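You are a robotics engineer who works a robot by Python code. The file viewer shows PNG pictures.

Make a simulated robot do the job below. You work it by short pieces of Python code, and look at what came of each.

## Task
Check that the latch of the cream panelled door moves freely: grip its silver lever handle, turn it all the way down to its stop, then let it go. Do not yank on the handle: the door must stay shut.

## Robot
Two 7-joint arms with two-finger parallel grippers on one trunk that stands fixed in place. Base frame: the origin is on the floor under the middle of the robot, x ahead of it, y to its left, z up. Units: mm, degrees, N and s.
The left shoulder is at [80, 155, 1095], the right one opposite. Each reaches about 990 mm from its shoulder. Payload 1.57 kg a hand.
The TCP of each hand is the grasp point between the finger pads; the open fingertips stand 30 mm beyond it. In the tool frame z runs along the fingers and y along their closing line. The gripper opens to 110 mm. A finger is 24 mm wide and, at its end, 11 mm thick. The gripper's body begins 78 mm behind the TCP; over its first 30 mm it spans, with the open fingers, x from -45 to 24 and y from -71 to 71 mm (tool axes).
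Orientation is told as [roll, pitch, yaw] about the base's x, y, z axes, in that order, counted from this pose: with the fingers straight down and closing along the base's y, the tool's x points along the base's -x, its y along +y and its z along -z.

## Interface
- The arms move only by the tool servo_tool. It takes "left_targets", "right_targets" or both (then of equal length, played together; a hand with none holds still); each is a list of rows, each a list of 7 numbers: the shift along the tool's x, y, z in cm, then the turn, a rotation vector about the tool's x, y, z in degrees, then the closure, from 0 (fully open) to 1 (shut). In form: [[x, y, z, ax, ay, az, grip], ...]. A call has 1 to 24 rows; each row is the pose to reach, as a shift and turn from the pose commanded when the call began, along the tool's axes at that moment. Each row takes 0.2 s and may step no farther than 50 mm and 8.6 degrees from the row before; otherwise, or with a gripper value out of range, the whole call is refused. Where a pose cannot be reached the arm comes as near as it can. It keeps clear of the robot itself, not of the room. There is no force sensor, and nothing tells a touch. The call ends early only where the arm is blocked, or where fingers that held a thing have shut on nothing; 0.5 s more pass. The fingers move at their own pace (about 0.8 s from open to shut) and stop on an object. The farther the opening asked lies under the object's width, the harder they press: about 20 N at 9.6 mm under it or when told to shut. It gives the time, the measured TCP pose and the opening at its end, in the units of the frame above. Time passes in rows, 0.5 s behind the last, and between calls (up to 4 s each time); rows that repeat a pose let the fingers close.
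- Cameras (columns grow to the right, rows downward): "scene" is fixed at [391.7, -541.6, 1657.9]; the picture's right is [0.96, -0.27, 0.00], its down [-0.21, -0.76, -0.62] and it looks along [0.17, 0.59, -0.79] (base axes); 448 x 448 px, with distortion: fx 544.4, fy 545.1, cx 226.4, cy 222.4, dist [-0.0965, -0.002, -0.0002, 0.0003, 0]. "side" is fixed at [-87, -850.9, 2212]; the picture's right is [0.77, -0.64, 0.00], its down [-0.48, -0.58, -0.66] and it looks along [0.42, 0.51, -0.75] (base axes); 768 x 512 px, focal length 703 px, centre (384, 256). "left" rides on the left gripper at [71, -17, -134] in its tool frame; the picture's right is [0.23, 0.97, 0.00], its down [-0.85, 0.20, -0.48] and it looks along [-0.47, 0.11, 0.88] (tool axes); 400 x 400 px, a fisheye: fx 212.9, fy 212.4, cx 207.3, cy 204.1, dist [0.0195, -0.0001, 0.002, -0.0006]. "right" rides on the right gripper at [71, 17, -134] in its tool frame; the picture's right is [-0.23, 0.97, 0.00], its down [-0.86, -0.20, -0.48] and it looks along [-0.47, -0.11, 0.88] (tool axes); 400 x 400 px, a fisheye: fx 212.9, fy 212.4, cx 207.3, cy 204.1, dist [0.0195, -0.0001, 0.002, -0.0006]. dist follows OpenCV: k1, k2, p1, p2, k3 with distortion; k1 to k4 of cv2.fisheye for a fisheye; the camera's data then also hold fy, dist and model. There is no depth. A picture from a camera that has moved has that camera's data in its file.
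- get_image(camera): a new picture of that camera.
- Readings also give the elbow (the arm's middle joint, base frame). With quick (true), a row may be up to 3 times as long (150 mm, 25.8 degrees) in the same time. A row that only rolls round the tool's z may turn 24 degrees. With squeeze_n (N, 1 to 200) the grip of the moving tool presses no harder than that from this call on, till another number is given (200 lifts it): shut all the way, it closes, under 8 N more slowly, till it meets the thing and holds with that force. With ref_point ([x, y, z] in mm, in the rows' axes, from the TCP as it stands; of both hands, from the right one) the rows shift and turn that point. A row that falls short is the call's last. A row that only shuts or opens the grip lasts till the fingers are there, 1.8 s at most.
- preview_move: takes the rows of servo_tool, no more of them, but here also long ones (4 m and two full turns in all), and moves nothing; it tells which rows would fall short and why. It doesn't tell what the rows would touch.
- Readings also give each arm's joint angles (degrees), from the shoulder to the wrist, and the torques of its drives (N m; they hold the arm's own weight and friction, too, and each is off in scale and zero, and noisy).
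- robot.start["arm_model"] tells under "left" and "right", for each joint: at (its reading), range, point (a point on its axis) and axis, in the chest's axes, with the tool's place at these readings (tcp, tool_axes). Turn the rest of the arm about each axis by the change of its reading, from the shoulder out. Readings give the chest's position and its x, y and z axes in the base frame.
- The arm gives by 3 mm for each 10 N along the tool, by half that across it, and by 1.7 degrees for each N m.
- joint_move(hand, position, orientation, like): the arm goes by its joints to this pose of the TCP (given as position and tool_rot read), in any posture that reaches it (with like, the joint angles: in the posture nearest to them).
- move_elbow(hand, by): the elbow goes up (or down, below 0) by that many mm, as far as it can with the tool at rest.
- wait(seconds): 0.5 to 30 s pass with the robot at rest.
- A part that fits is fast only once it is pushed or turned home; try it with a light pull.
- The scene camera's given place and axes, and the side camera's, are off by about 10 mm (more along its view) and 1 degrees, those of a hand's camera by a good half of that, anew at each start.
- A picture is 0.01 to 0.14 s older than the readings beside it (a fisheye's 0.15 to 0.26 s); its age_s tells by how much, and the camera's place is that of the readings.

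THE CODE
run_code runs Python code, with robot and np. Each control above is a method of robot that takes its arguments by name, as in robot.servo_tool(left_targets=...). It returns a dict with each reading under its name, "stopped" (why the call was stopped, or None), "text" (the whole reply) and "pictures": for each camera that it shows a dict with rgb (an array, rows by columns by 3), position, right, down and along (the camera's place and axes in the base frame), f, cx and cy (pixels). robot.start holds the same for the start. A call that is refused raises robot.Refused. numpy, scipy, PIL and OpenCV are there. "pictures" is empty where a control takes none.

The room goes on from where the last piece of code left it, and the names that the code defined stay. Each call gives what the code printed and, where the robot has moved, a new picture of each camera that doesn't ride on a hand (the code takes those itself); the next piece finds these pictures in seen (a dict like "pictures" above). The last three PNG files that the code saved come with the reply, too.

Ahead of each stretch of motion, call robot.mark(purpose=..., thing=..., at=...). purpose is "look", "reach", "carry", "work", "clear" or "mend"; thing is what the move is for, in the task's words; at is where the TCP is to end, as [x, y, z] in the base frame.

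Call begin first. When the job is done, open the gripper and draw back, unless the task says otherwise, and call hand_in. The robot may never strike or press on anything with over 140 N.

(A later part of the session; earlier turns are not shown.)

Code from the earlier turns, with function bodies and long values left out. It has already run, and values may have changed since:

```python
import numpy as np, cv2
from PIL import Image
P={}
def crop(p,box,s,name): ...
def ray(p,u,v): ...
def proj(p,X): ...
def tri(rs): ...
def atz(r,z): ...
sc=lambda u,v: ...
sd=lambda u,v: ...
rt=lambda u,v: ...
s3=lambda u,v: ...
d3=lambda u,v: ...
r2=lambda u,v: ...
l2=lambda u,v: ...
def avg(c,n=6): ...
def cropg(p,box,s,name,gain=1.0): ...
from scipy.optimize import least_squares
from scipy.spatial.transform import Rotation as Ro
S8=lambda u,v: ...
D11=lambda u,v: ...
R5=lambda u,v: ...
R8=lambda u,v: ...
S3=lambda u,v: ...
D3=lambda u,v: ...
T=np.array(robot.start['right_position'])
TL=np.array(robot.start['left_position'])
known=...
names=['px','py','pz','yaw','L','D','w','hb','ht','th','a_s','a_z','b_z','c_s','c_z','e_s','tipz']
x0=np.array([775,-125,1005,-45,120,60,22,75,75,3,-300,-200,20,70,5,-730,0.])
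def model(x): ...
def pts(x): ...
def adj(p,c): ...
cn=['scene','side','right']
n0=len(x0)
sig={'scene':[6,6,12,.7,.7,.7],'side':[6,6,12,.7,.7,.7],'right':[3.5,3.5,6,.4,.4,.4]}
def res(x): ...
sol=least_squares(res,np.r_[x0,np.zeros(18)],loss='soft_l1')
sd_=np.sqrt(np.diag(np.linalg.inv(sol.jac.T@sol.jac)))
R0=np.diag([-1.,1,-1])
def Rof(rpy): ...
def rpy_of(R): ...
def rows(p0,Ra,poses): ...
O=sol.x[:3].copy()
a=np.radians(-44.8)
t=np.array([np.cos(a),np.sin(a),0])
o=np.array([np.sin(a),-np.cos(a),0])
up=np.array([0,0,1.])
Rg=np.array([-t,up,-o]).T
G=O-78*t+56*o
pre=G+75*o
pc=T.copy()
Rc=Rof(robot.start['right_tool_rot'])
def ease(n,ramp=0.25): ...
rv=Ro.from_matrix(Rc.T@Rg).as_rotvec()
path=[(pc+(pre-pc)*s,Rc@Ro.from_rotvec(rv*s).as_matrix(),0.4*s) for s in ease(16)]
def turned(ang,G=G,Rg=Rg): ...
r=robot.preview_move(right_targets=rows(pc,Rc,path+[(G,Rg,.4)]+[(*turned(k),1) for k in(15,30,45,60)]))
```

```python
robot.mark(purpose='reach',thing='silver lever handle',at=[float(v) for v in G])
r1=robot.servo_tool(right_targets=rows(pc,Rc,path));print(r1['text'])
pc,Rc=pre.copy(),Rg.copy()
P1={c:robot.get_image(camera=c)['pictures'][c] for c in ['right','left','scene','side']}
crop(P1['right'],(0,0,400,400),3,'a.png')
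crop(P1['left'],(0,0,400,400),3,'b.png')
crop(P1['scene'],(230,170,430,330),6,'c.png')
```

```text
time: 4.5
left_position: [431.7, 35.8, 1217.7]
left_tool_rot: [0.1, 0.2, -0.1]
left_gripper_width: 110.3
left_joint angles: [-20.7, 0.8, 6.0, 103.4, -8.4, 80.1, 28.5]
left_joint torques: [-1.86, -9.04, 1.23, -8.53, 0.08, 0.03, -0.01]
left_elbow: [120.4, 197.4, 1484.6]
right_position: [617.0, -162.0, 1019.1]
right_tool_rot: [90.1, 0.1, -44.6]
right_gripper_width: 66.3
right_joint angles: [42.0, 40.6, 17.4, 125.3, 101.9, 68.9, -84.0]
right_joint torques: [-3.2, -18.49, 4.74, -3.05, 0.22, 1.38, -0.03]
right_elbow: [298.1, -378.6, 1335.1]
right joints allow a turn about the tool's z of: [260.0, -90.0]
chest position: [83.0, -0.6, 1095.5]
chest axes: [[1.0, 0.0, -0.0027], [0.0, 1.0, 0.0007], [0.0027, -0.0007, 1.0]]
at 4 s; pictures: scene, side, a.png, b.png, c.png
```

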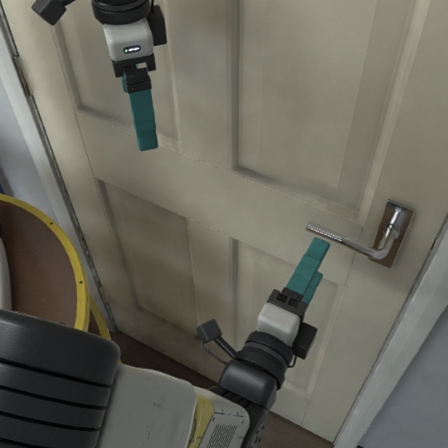

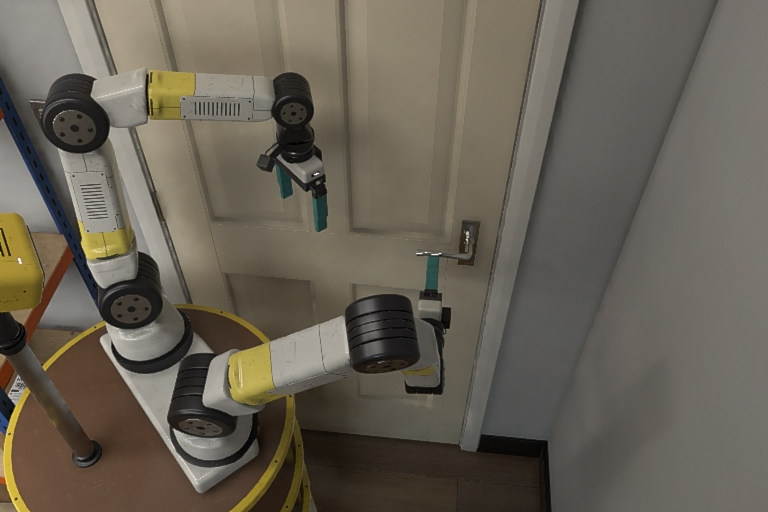

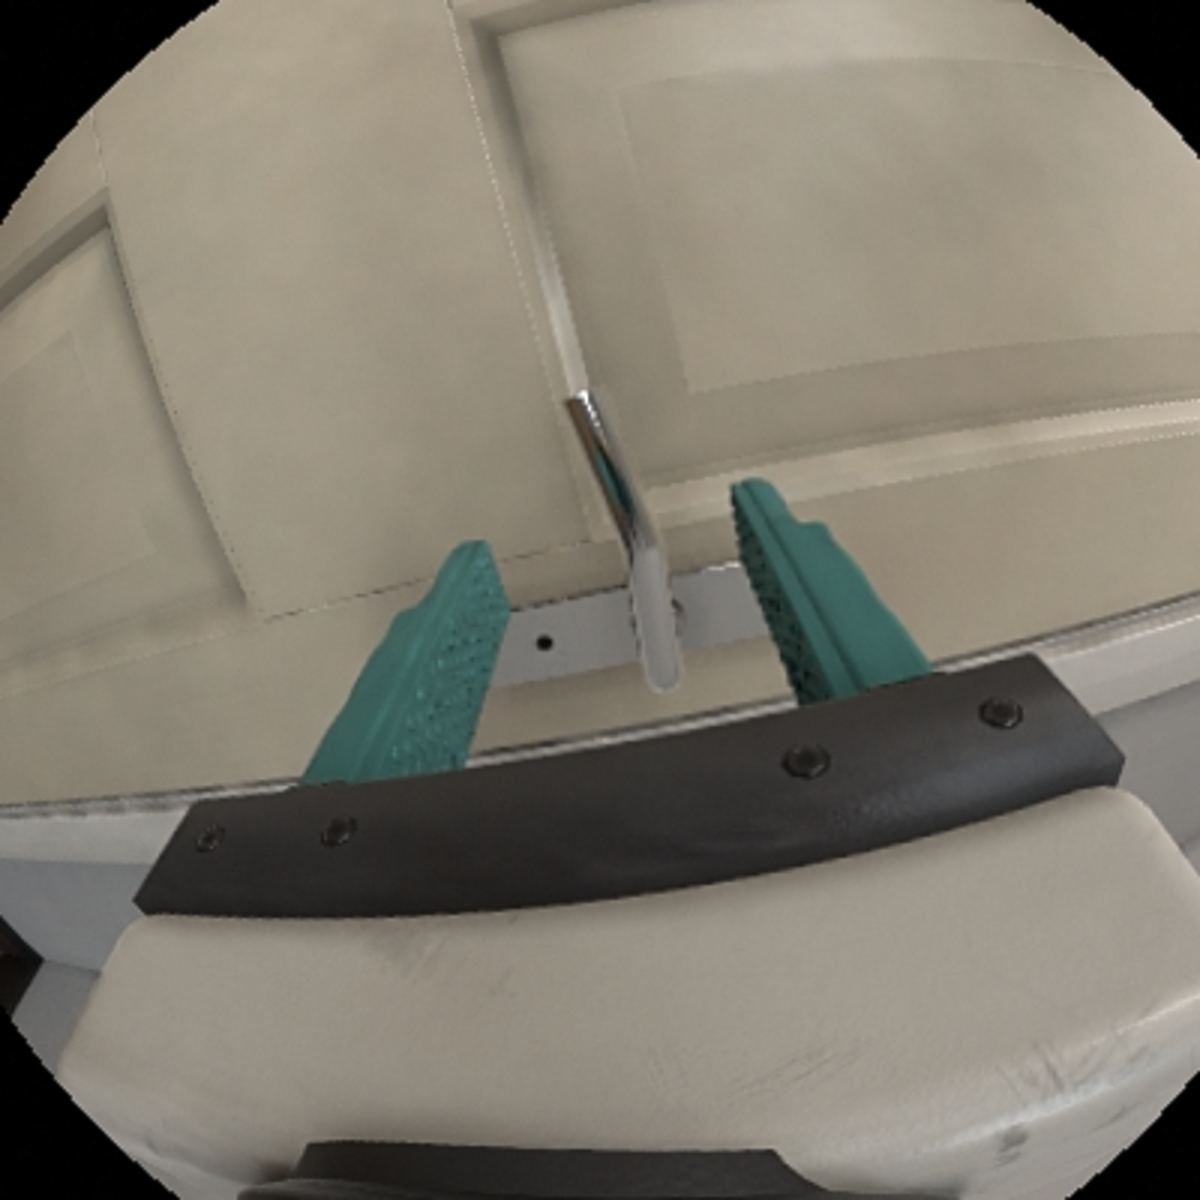

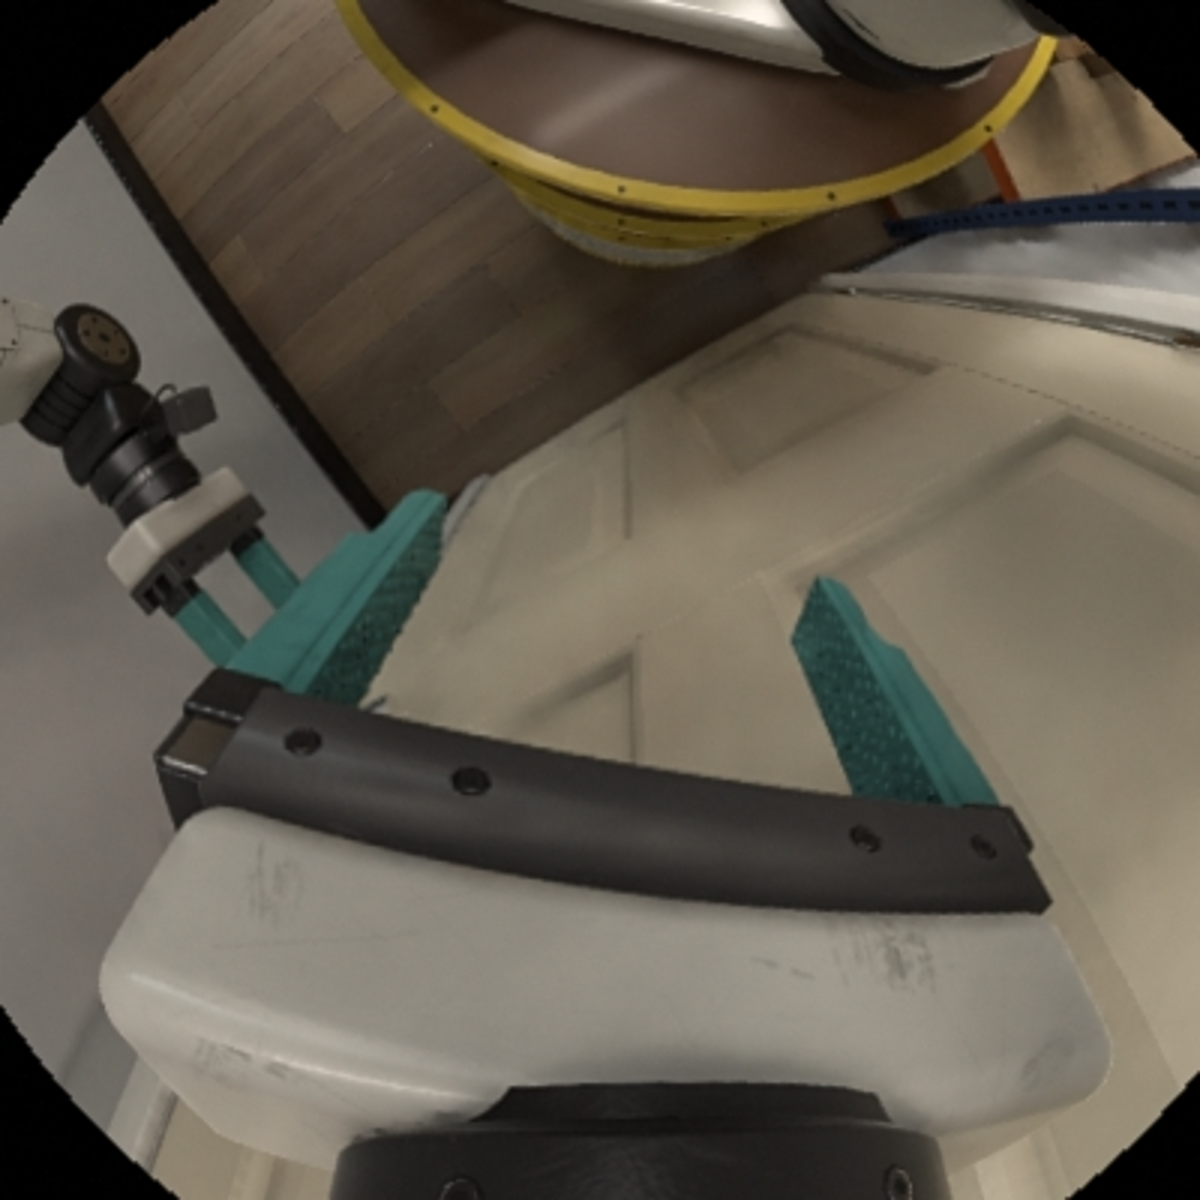

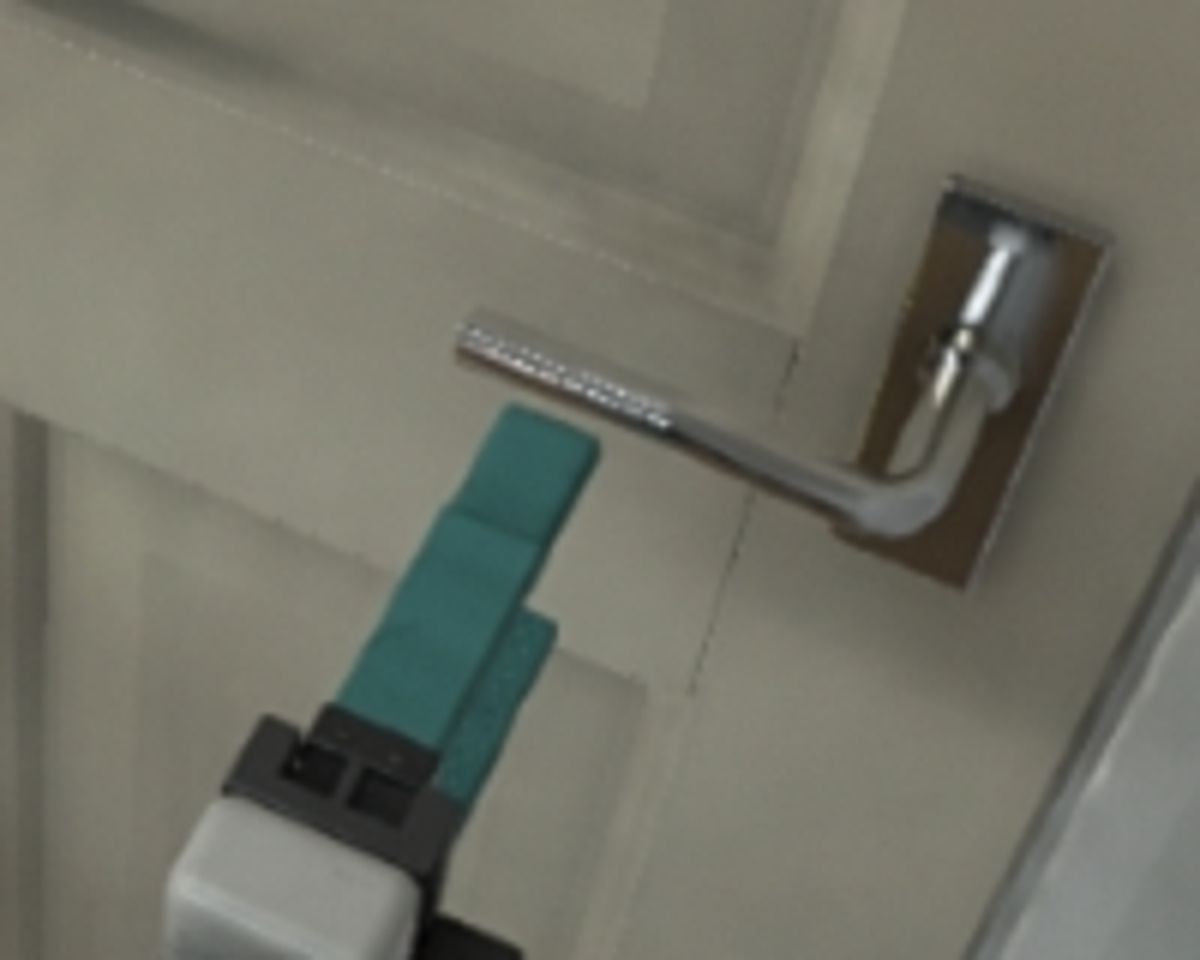

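```python
cr=adj(P1['right'],sol.x[n0+12:])
g,W=model(sol.x[:n0])
box=(150,110,270,240)
for nm,X in [('tip',W(-g['L'],g['D'],0)),('bend',W(0,g['D'],0)),('base',W(0,6,0)),('TL',W(-g['w'],3,g['ht'])),('BL',W(-g['w'],3,-g['hb']))]:
    print(nm,(proj(cr,X)+.5-box[:2])*9)
print((proj(cr,W(g['a_s'],0,g['a_z']))+.5)*3,(proj(cr,W(g['a_s'],0,g['b_z']))+.5)*3)
cropg(P1['right'],box,9,'a.png')
cropg(P1['side'],(400,210,490,300),11,'b.png')
```

```text
tip [407.94  172.068]
bend [ 623.785 1041.146]
base [607.901 858.864]
TL [951.45 663.96]
BL [ 23.388 856.167]
[109.201 196.187] [478.328  15.944]
at 4 s; pictures: a.png, b.png
```

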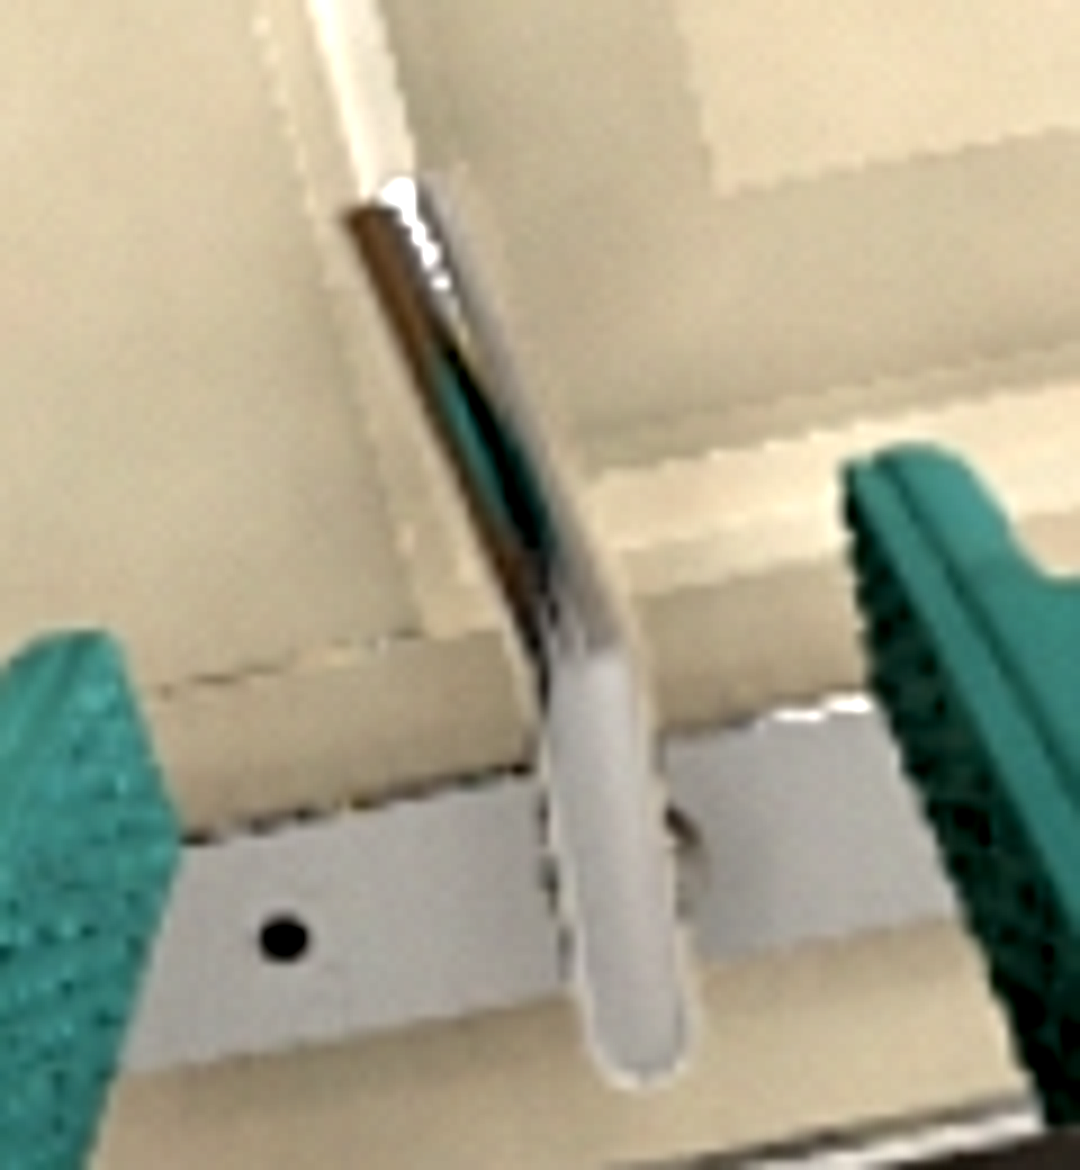

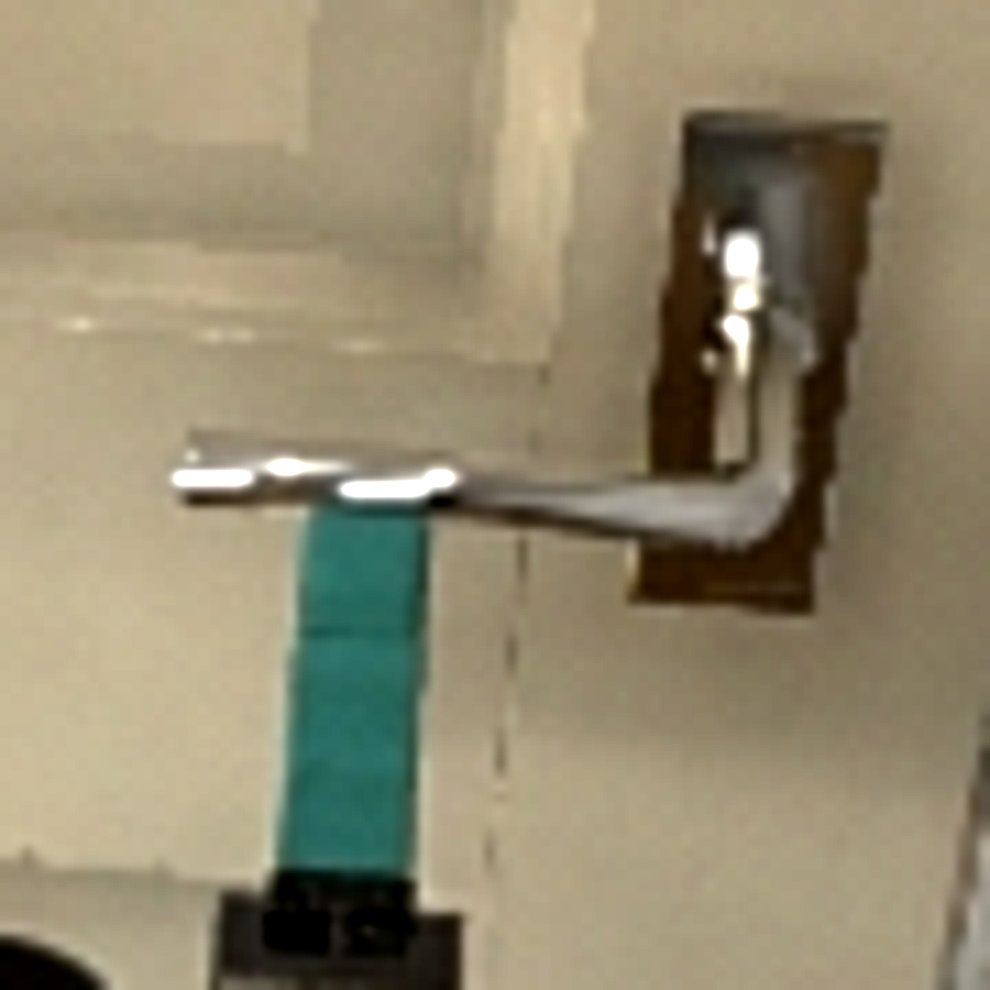

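```python
Q9=lambda u,v:('r1',150+u/9-.5,110+v/9-.5)
Q3=lambda u,v:('r1',u/3-.5,v/3-.5)
S6=lambda u,v:('scene',230+u/6-.5,170+v/6-.5)
T1=np.array(r1['right_position']);R1=Rof(r1['right_tool_rot'])
def res2(x):
    r=list(res(x));C={c:adj(P[c],x[n0+6*i:n0+6*i+6]) for i,c in enumerate(cn)};C['r1']=adj(P1['right'],x[n0+12:])
    g,W=model(x[:n0])
    L=[(W(-g['L'],g['D'],g['tipz']),Q9(405,190),.7),(W(0,g['D'],0),Q9(640,1050),1.5),(W(0,g['th']+6,0),Q9(624,875),.7),
    (W(g['a_s'],0,g['a_z']),Q3(106,195),1.2),(W(g['a_s'],0,g['b_z']),Q3(472,20),1.5),
    (T1+R1@[12,33.1,30],Q9(842,465),1),(T1+R1@[12,-33.1,30],Q9(112,630),1),(T1+R1@[-12,-33.1,30],Q9(182,845),1),
    (T1+R1@[-12,-33.1,30],S6(558,622),1),(T1+R1@[12,42,29],S6(511,402),1),(T1+R1@[-12,42,29],S6(600,437),1)]
    for X,(c,u,v),s in L:r+=list((proj(C[c],X)-[u,v])/s)
    for (u,v),sg in [((200,838),-1),((500,772),-1),((820,708),-1),((150,1075),1),((500,1005),1),((900,925),1)]:
        oo,d=ray(C['r1'],*Q9(u,v)[1:]);p0=W(0,g['th'],0);nn=W(0,1,0)-W(0,0,0);tt=W(1,0,0)-W(0,0,0)
        X=oo+d*((p0-oo)@nn)/(d@nn);r.append(((X-p0)@tt-sg*g['w'])/2)
    return np.array(r)
sol2=least_squares(res2,sol.x,loss='soft_l1')
sd_=np.sqrt(np.diag(np.linalg.inv(sol2.jac.T@sol2.jac)))
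for n,v,s in zip(names,sol2.x,sd_):print(n,round(v,1),round(s,1))
print(sol2.x[n0:].reshape(3,6));print(np.round(sol2.fun[-28:],1))
cr=adj(P1['right'],sol2.x[n0+12:]);O=sol2.x[:3].copy();D=sol2.x[5]
def onplane(c,u,v,d=None):
    oo,dd=ray(c,u,v);p0=O+o*(D if d is None else d);X=oo+dd*((p0-oo)@o)/(dd@o);return np.array([(X-O)@t,X[2]-O[2]])
for l,r_ in [((342,213),(465,165)),((395,340),(518,295)),((450,455),(568,405)),((498,560),(615,520)),((528,670),(650,650)),((545,800),(668,780)),((563,930),(688,910)),((580,1030),(700,1010))]:
    A=onplane(cr,*Q9(*l)[1:]);B=onplane(cr,*Q9(*r_)[1:]);print((A+B)/2,np.linalg.norm(A-B))
```

```text
px 765.0 1.5
py -123.7 1.3
pz 1020.3 0.9
yaw -45.0 0.3
L 115.5 1.0
D 55.2 1.7
w 19.8 0.4
hb 90.6 2.3
ht 57.2 2.3
th 3.6 1.7
a_s -275.2 1.6
a_z -200.8 3.0
b_z -12.1 2.0
c_s 69.6 4.0
c_z 5.2 3.9
e_s -711.7 6.6
tipz -2.0 1.1
[[ -3.849 -18.986   1.206  -0.253   0.02    0.596]
 [ -3.425   1.507  14.483  -0.223   0.054  -0.667]
 [  2.745   0.933   4.98   -0.442   0.185  -0.026]]
[ 0.  -0.6 -0.   0.2 -0.1  1.1  0.4  1.2  0.3 -0.5 -2.2  0.1 -0.6 -0.7
  0.3  0.1  0.7 -0.1 -0.4  1.1  0.9  1.9  0.4  0.1  0.3  1.2  0.8  0.8]
[-115.507   -2.246] 14.275965673722553
[-100.162   -0.118] 14.442654679164013
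[-86.18    2.503] 14.447541050567215
[-72.133   4.789] 14.223882438988051
[-56.622   5.24 ] 14.557051984337583
[-39.294   3.679] 15.180135550936823
[-20.648   2.222] 16.020655337202562
[-5.233  1.028] 15.908345603473329
at 4 s; pictures: none, as the robot has not moved
```

```python
a=np.radians(-45.0);t=np.array([np.cos(a),np.sin(a),0]);o=np.array([np.sin(a),-np.cos(a),0])
Rg=Ro.from_rotvec(o*np.radians(9)).as_matrix()@np.array([-t,up,-o]).T
G=O-88*t+55.5*o+2.1*up
pc=(pre+T1)/2
def turned(ang):
    M=Ro.from_rotvec(o*np.radians(ang)).as_matrix();return O+M@(G-O),M@Rg
rv=Ro.from_matrix(Rc.T@Rg).as_rotvec()
path=[(pc+(G-pc)*s,Rc@Ro.from_rotvec(rv*s).as_matrix(),0.4+0.2*s) for s in ease(7,.35)]+[(G,Rg,1.0)]
robot.mark(purpose='reach',thing='silver lever handle',at=[float(v) for v in G])
r2_=robot.servo_tool(right_targets=rows(pc,Rc,path));print(G,rpy_of(Rg));print(r2_['text'])
pc,Rc=G.copy(),Rg.copy()
P2={c:robot.get_image(camera=c)['pictures'][c] for c in ['right','scene','side']}
crop(P2['right'],(80,60,340,320),4,'a.png')
crop(P2['scene'],(248,170,448,330),6,'c.png')
```

```text
[ 663.545 -100.735 1022.404] [ 90.  -9. -45.]
time: 7.5
left_position: [431.8, 35.8, 1217.6]
left_tool_rot: [0.1, 0.2, -0.1]
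left_gripper_width: 110.3
left_joint angles: [-20.8, 0.7, 6.1, 103.5, -8.4, 80.1, 28.6]
left_joint torques: [-2.35, -9.26, 1.13, -8.41, 0.06, 0.02, 0.01]
left_elbow: [118.4, 197.2, 1485.5]
right_position: [661.3, -99.9, 1019.4]
right_tool_rot: [90.2, -8.5, -45.1]
right_gripper_width: 15.9
right_joint angles: [33.9, 43.6, 20.0, 121.8, 111.7, 64.8, -95.5]
right_joint torques: [-4.87, -24.83, 9.81, -6.45, 0.2, 4.53, -0.22]
right_elbow: [331.6, -347.3, 1326.4]
right joints allow a turn about the tool's z of: [350.0, -80.0]
chest position: [84.0, -0.6, 1095.5]
chest axes: [[1.0, 0.0, -0.0035], [0.0, 1.0, 0.0007], [0.0035, -0.0007, 1.0]]
at 7 s; pictures: scene, side, a.png, c.png
```

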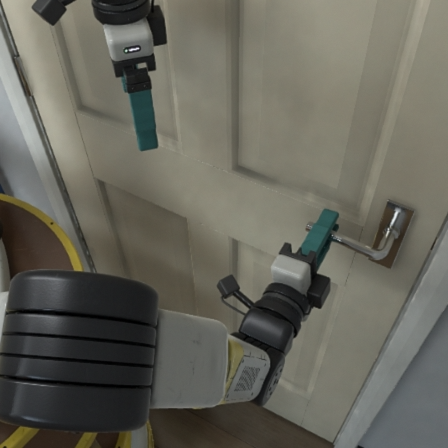

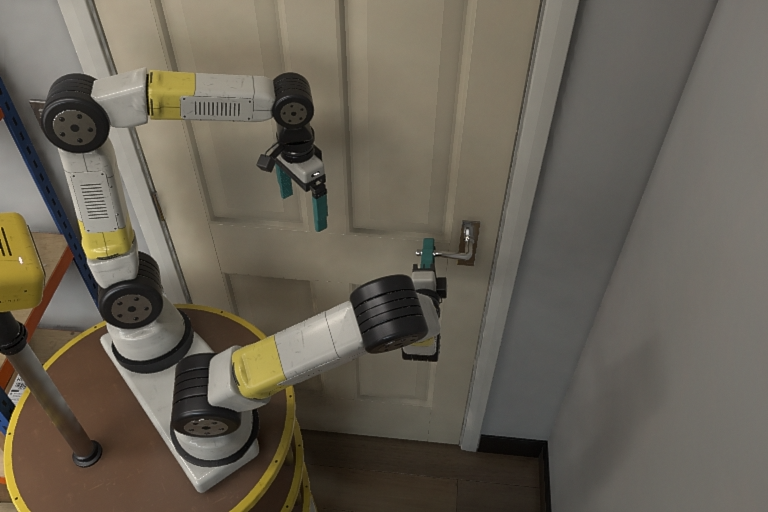

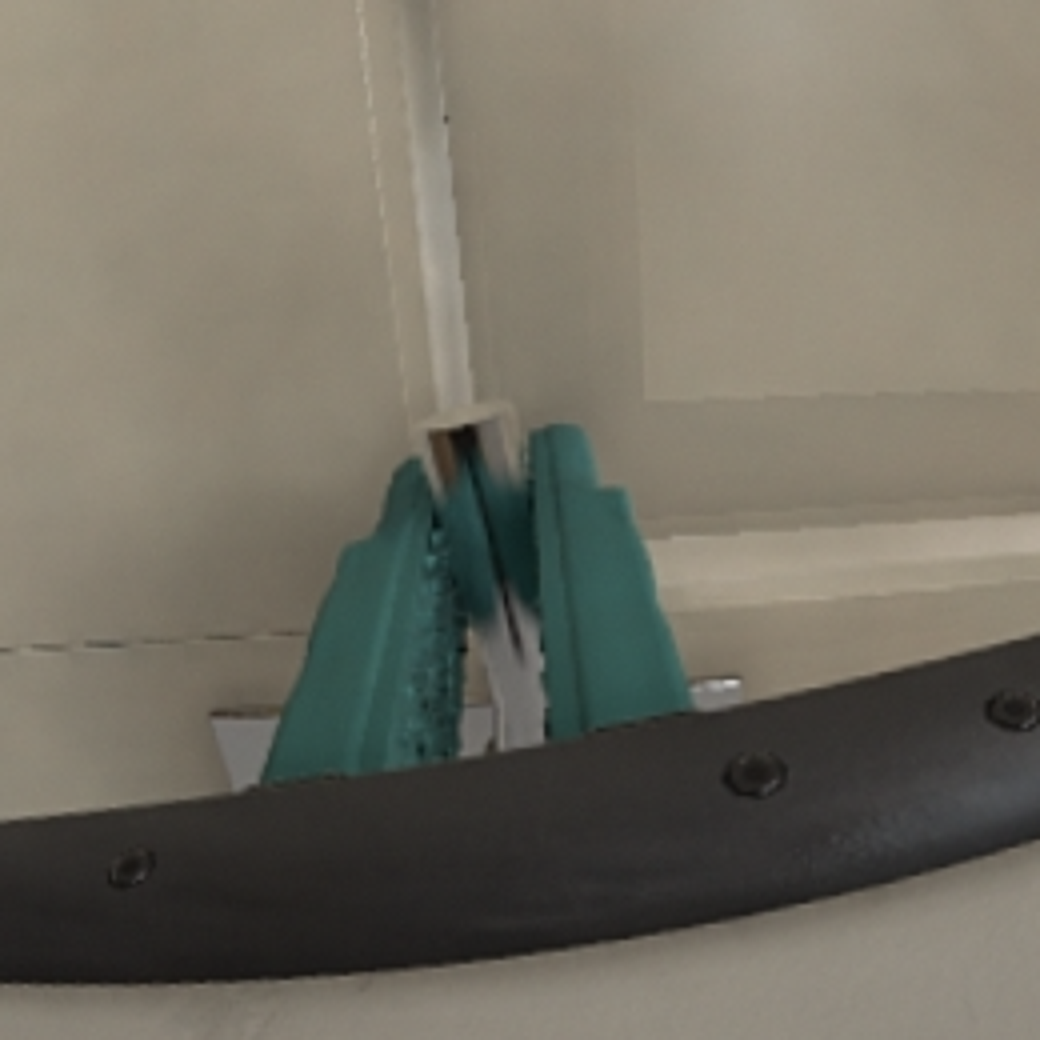

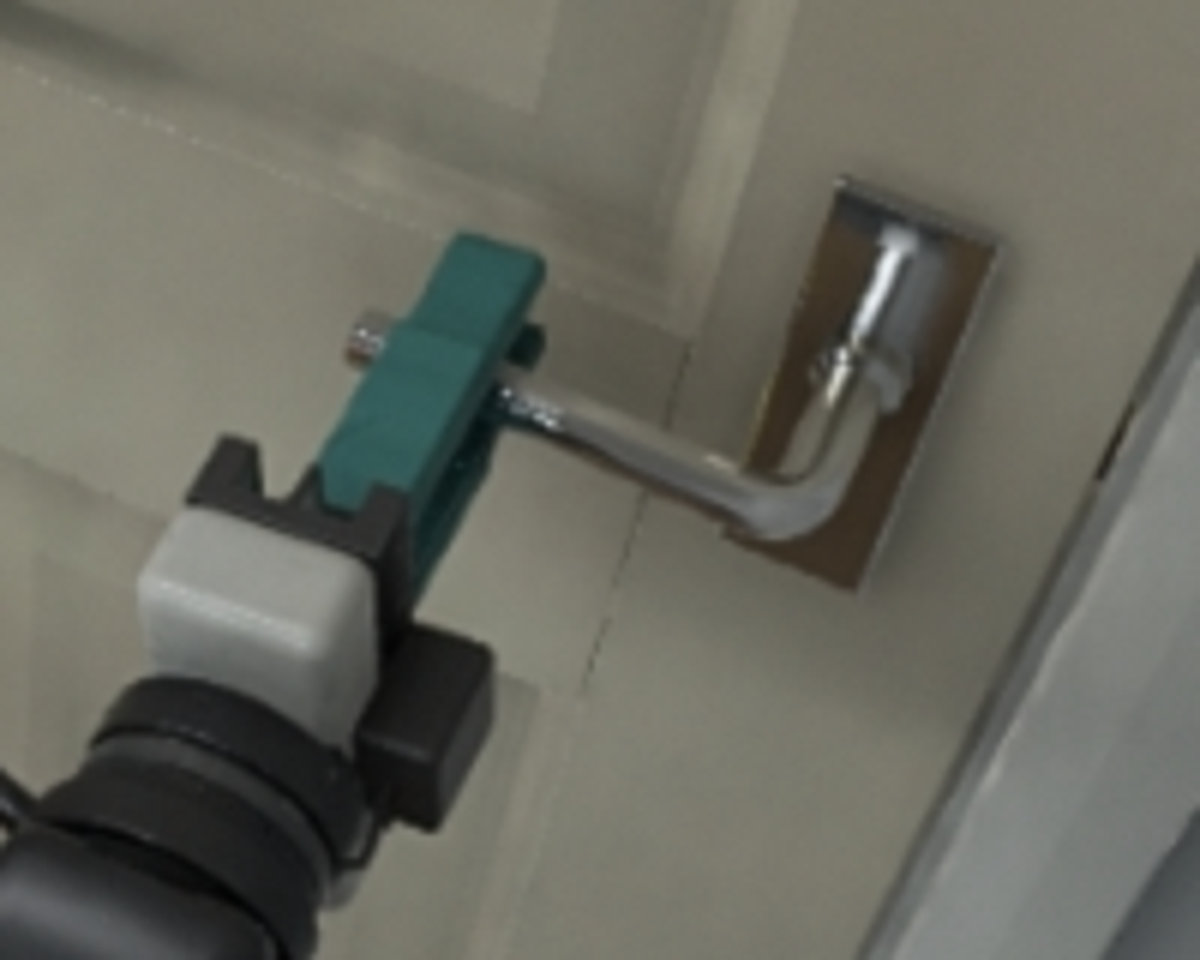

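```python
def fk(h,q):
    m=robot.start['arm_model'][h];M=np.eye(3);b=np.zeros(3);ps=[];ax=[]
    for i in range(7):
        p=M@np.array(m['point'][i])+b;a_=M@np.array(m['axis'][i]);a_/=np.linalg.norm(a_);ps.append(p);ax.append(a_)
        Q=Ro.from_rotvec(a_*np.radians(q[i]-m['at'][i])).as_matrix();M=Q@M;b=Q@(b-p)+p
    return np.array(ps)/1e3,np.array(ax),(M@np.array(m['tcp'])+b)/1e3
def regr(h,q):
    ps,ax,tcp=fk(h,q);Y=np.zeros((7,3))
    for k,(X,n) in enumerate([(ps[3],3),(ps[5],5),(tcp,7)]):
        for i in range(n):Y[i,k]=np.cross(ax[i],X-ps[i])[2]
    return Y
dat=[('left',robot.start),('right',robot.start),('right',r1)]
Y=np.vstack([regr(h,r[h+'_joint angles']) for h,r in dat]);tau=np.concatenate([r[h+'_joint torques'] for h,r in dat])
wg=np.linalg.lstsq(Y,tau,rcond=None)[0];print(wg,np.round(tau-Y@wg,2))
def force(r):
    q=r['right_joint angles'];ps,ax,tcp=fk('right',q)
    e=np.array(r['right_joint torques'])-regr('right',q)@wg
    J=np.array([np.r_[np.cross(ax[i],tcp-ps[i]),ax[i]@o] for i in range(7)]);w=np.array([1,1,1,1,3,3,6.])
    return np.linalg.lstsq(J*w[:,None],e*w,rcond=None)[0]
a0=np.degrees(np.arctan2(-(G-O)[2],-(G-O)@t))
def state(r,cmd):
    X=np.array(r['right_position'])-O;an=np.arctan2(-X[2],-X@t);f=force(r)
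    tang=np.sin(an)*t-np.cos(an)*up;rad=-np.cos(an)*t-np.sin(an)*up
    print(f"cmd {cmd} posang {np.degrees(an)-a0:.1f} roll {-r['right_tool_rot'][1]-9:.1f} r {np.hypot(X[2],X@t):.1f} d {X@o:.1f} w {r['right_gripper_width']} Ft {f[:3]@tang:.1f} Fr {f[:3]@rad:.1f} Fout {f[:3]@o:.1f} M {f[3]:.2f} stop {r['stopped']}")
    return np.degrees(an)-a0,f[:3]@tang
state(r1,0);state(r2_,0)
cur=0
def turn_to(b,n,g=1.0):
    global cur,pc,Rc
    path=[(*turned(cur+(b-cur)*s),g) for s in ease(n,.2)]
    r=robot.servo_tool(right_targets=rows(pc,Rc,path));cur=b;pc,Rc=turned(b);return r
robot.mark(purpose='work',thing='silver lever handle',at=[float(v) for v in turned(45)[0]])
r3=turn_to(28,8);print(r3['text']);state(r3,cur)
def look():
    p={c:robot.get_image(camera=c)['pictures'][c] for c in ['right','scene','side']}
    crop(p['right'],(80,60,340,320),3,'a.png');crop(p['scene'],(248,170,448,330),6,'c.png');return p
P3=look()
```

```text
[28.612 16.69   7.34 ] [-0.66  0.46 -0.17 -0.27  0.07 -0.    0.   -0.33  0.77  0.2  -0.51 -0.01
  0.03 -0.01 -0.6  -0.36  0.34 -0.26  0.04 -0.39 -0.03]
cmd 0 posang 2.3 roll -9.1 r 77.6 d 131.7 w 66.3 Ft 1.0 Fr -0.6 Fout -2.2 M 0.05 stop None
cmd 0 posang 1.9 roll -0.5 r 90.2 d 56.5 w 15.9 Ft -11.9 Fr -0.6 Fout -3.2 M 0.24 stop None
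time: 9.3
left_position: [431.6, 36.1, 1217.7]
left_tool_rot: [0.0, 0.2, -0.1]
left_gripper_width: 110.3
left_joint angles: [-20.8, 0.7, 6.0, 103.4, -8.4, 80.1, 28.6]
left_joint torques: [-2.18, -8.65, 1.45, -8.99, 0.15, 0.07, -0.01]
left_elbow: [119.4, 196.9, 1485.3]
right_position: [668.1, -107.5, 980.8]
right_tool_rot: [90.0, -36.1, -44.8]
right_gripper_width: 16.1
right_joint angles: [31.0, 48.8, 14.9, 118.4, 110.5, 68.1, -123.9]
right_joint torques: [-2.88, -22.28, 4.87, -5.13, 0.43, 1.79, -0.36]
right_elbow: [358.9, -345.0, 1299.8]
right joints allow a turn about the tool's z of: [310.0, -50.0]
chest position: [83.5, -0.3, 1095.5]
chest axes: [[1.0, 0.0001, -0.003], [-0.0001, 1.0, 0.0005], [0.003, -0.0005, 1.0]]
cmd 28 posang 27.6 roll 27.1 r 89.2 d 57.1 w 16.1 Ft 0.3 Fr -3.1 Fout -2.2 M 0.41 stop None
at 9 s; pictures: scene, side, a.png, c.png
```

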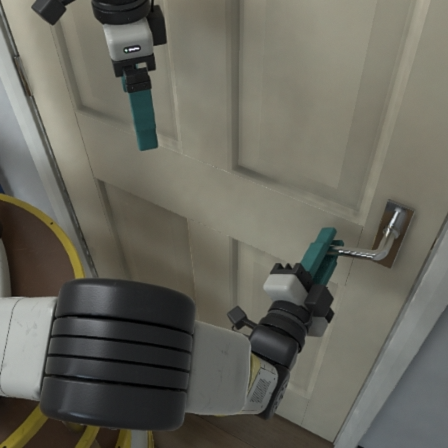

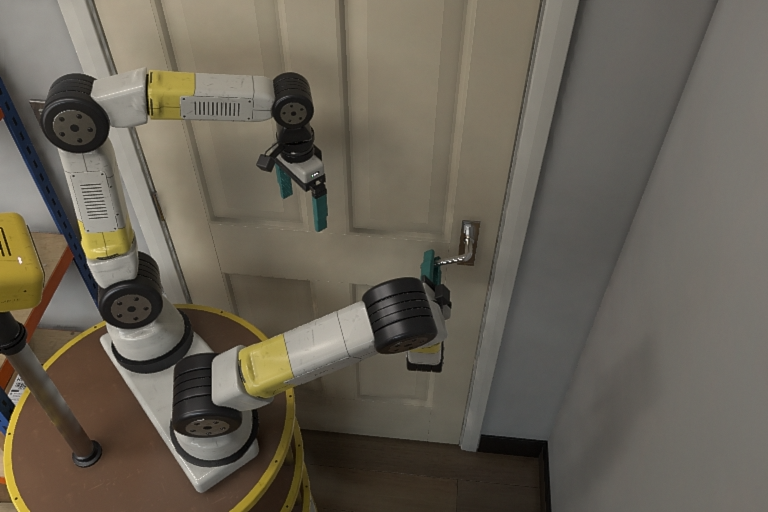

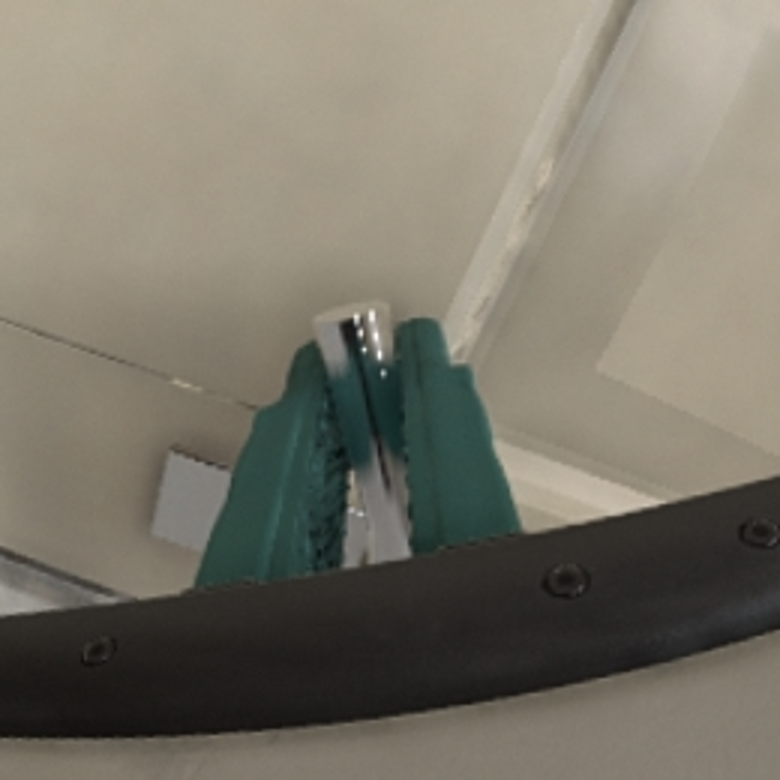

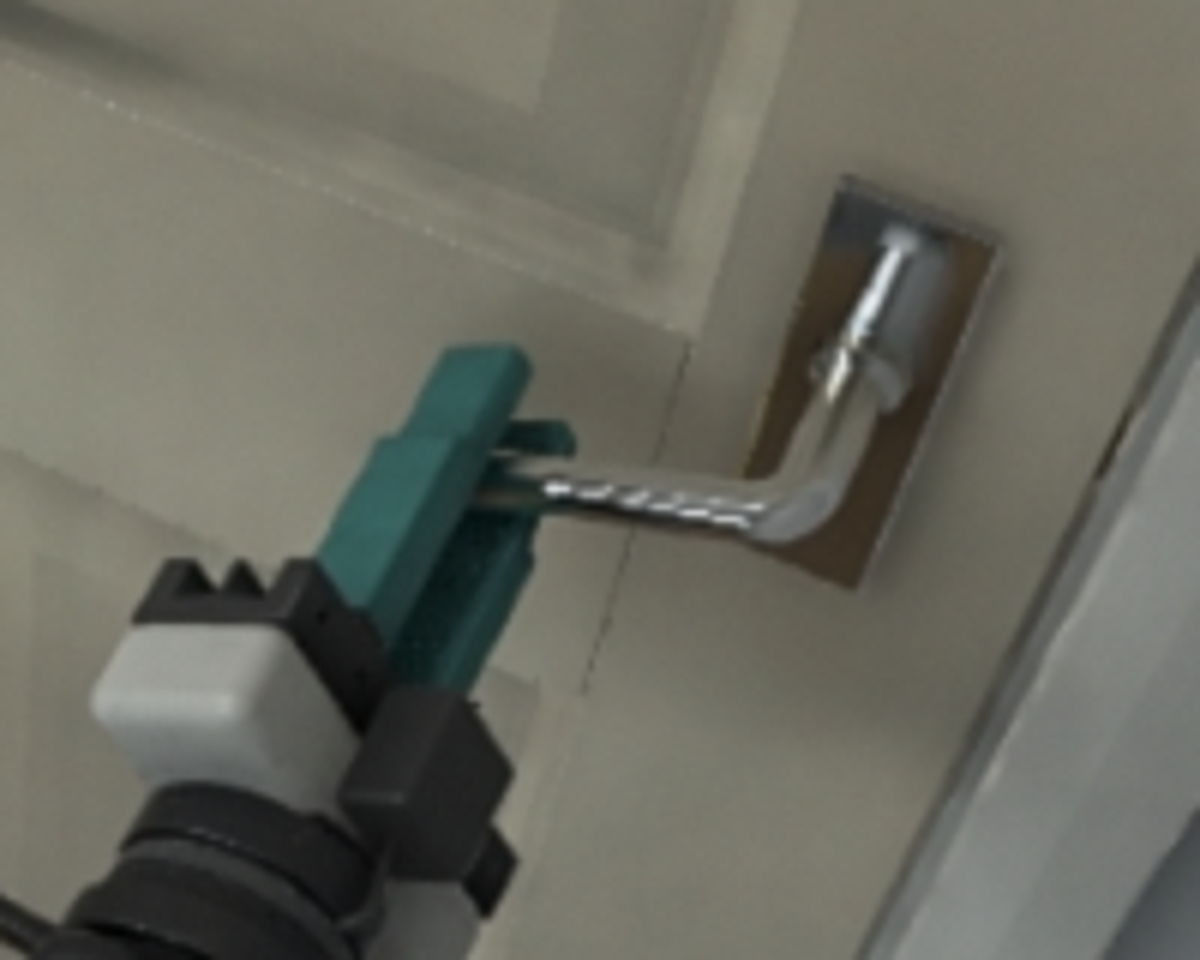

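```python
log=[]
while cur<62:
    r=turn_to(cur+6,2);log.append(r);an,ft=state(r,cur)
    if r['stopped'] or ft>10 or cur-an>2.5 or r['right_gripper_width']>18: break
print(r['text'])
P4=look()
```

```text
cmd 34 posang 33.4 roll 33.1 r 89.2 d 56.4 w 16.2 Ft 0.4 Fr -4.5 Fout -3.3 M 0.50 stop None
cmd 40 posang 39.6 roll 39.3 r 88.9 d 55.4 w 16.2 Ft 0.8 Fr -4.0 Fout -4.0 M 0.46 stop None
cmd 46 posang 41.9 roll 44.9 r 88.4 d 55.7 w 18.3 Ft 15.6 Fr -3.4 Fout -6.9 M 0.67 stop None
time: 11.9
left_position: [431.4, 36.3, 1217.8]
left_tool_rot: [0.0, 0.2, -0.1]
left_gripper_width: 110.3
left_joint angles: [-20.7, 0.9, 6.0, 103.2, -8.4, 80.1, 28.5]
left_joint torques: [-1.89, -8.35, 1.39, -8.86, 0.13, 0.0, -0.03]
left_elbow: [120.2, 198.9, 1485.1]
right_position: [678.1, -115.6, 962.8]
right_tool_rot: [90.9, -53.9, -45.0]
right_gripper_width: 18.3
right_joint angles: [29.6, 51.7, 12.0, 114.7, 109.1, 70.2, -140.3]
right_joint torques: [-0.06, -19.11, -0.26, -7.68, 2.58, -0.83, -0.64]
right_elbow: [370.6, -344.9, 1283.4]
right joints allow a turn about the tool's z of: [320.0, -30.0]
chest position: [82.3, -0.5, 1094.8]
chest axes: [[1.0, 0.0001, -0.0018], [-0.0001, 1.0, 0.0003], [0.0018, -0.0003, 1.0]]
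at 12 s; pictures: scene, side, a.png, c.png
```

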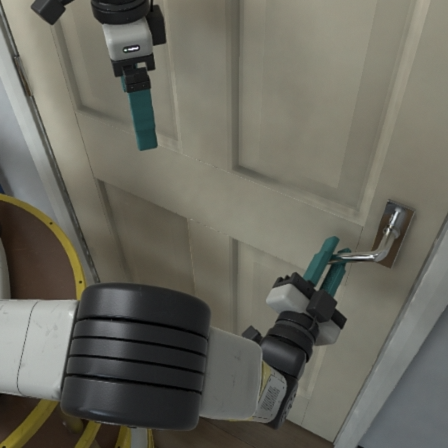

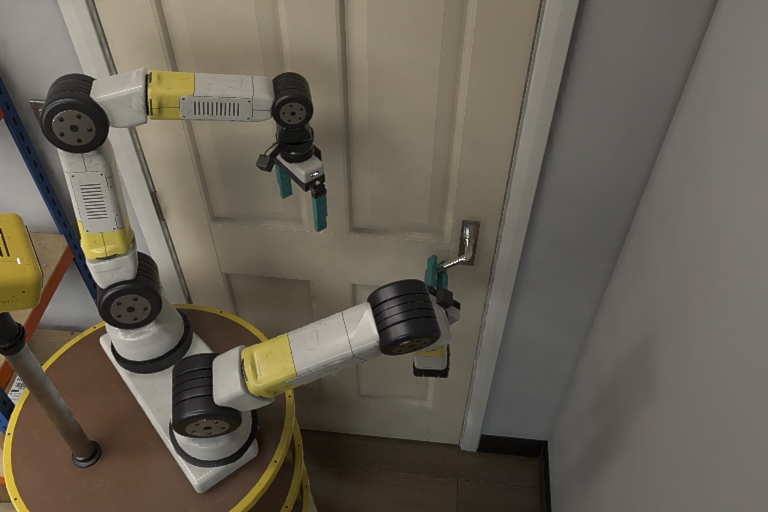

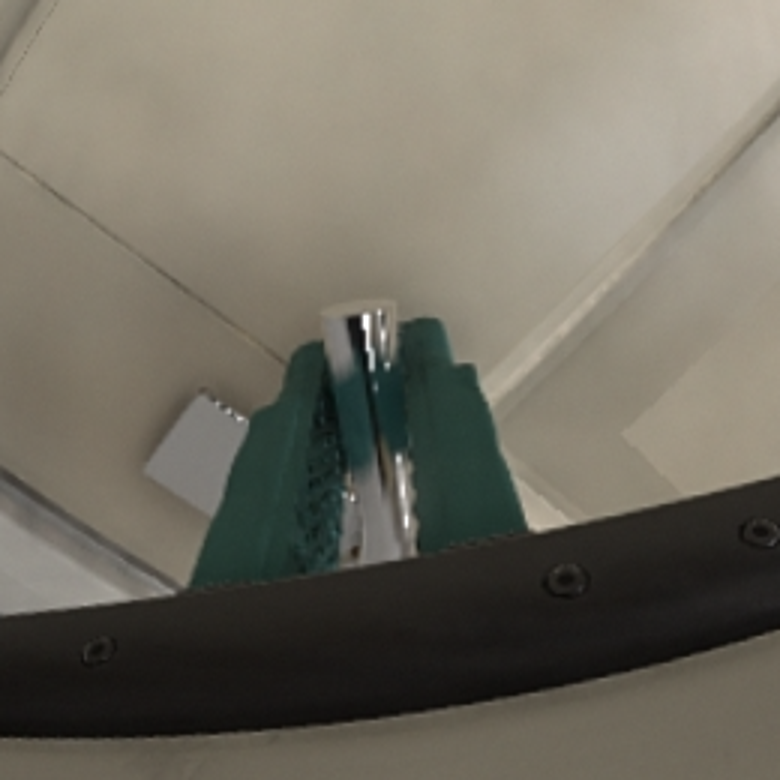

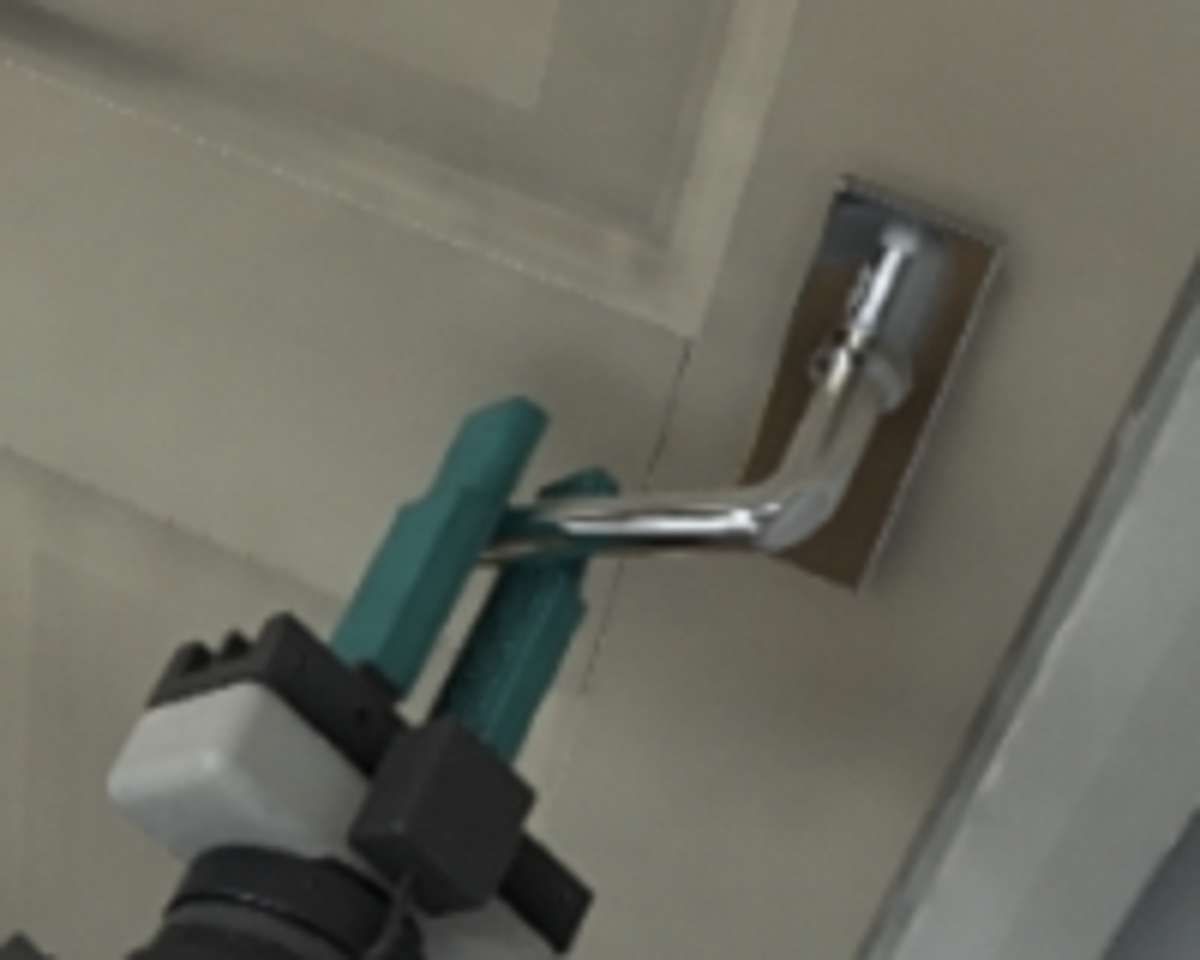

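```python
ims=[np.array(Image.fromarray(p['scene']['rgb']).crop((412,215,448,275)).resize((360,600),Image.BICUBIC)) for p in (P1,P3,P4)]
Image.fromarray(np.clip(np.hstack(ims)*1.6,0,255).astype(np.uint8)).save('a.png')
def shift(A,B,box):
    x0,y0,x1,y1=box;f=lambda p:cv2.cvtColor(p['scene']['rgb'][y0:y1,x0:x1],cv2.COLOR_RGB2GRAY).astype(np.float32)
    return cv2.findTransformECC(f(A),f(B),np.eye(2,3,dtype=np.float32),cv2.MOTION_TRANSLATION)[1][:,2]
print(shift(P1,P4,(402,195,425,245)),shift(P1,P4,(220,140,290,200)))
c4=adj(P4['right'],sol2.x[n0+12:]);q=onplane(c4,80+359/3-.5,60+308/3-.5);print(q,np.degrees(np.arctan2(-q[1],-q[0]))-1)
```

```text
[ 0.064 -0.092] [-0.136 -0.042]
[-86.608 -77.553] 40.842726245236015
at 12 s; pictures: a.png
```

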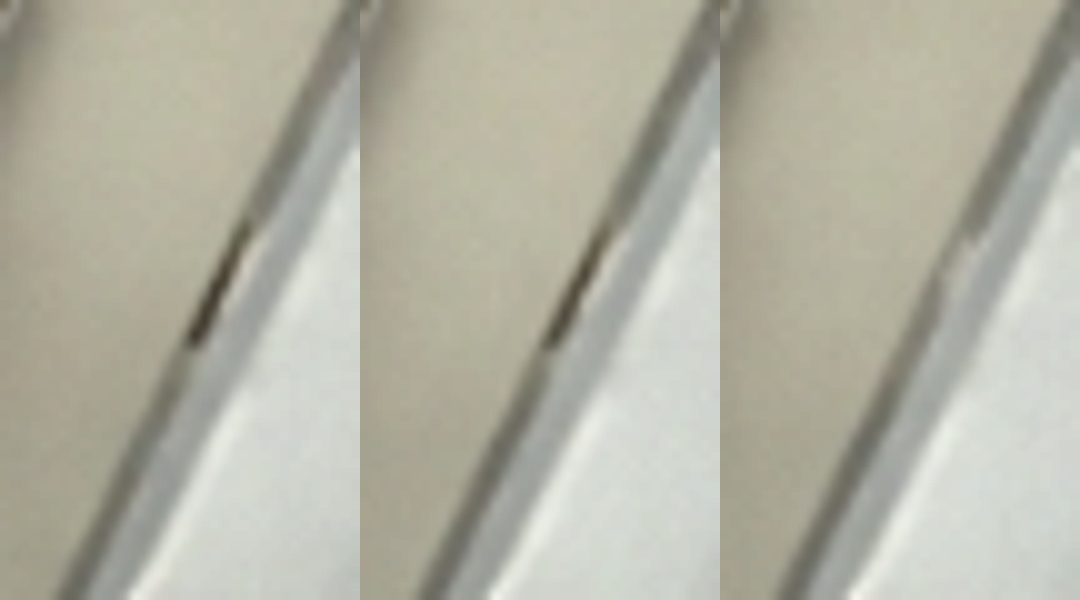

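```python
end=turned(10)[0]+120*o
robot.mark(purpose='clear',thing='silver lever handle',at=[float(v) for v in end])
gs=[.8,.7,.6,.5,.4,.3,.3,.3]
path=[(*turned(cur+(10-cur)*s),g) for s,g in zip(ease(8,.2),gs)]
r5=robot.servo_tool(right_targets=rows(pc,Rc,path));cur=10;pc,Rc=turned(10);state(r5,cur)
P5=look()
```

```text
cmd 10 posang 9.8 roll 9.9 r 89.1 d 55.9 w 77.2 Ft 1.7 Fr -0.1 Fout -2.0 M -0.00 stop None
at 14 s; pictures: scene, side, a.png, c.png
```

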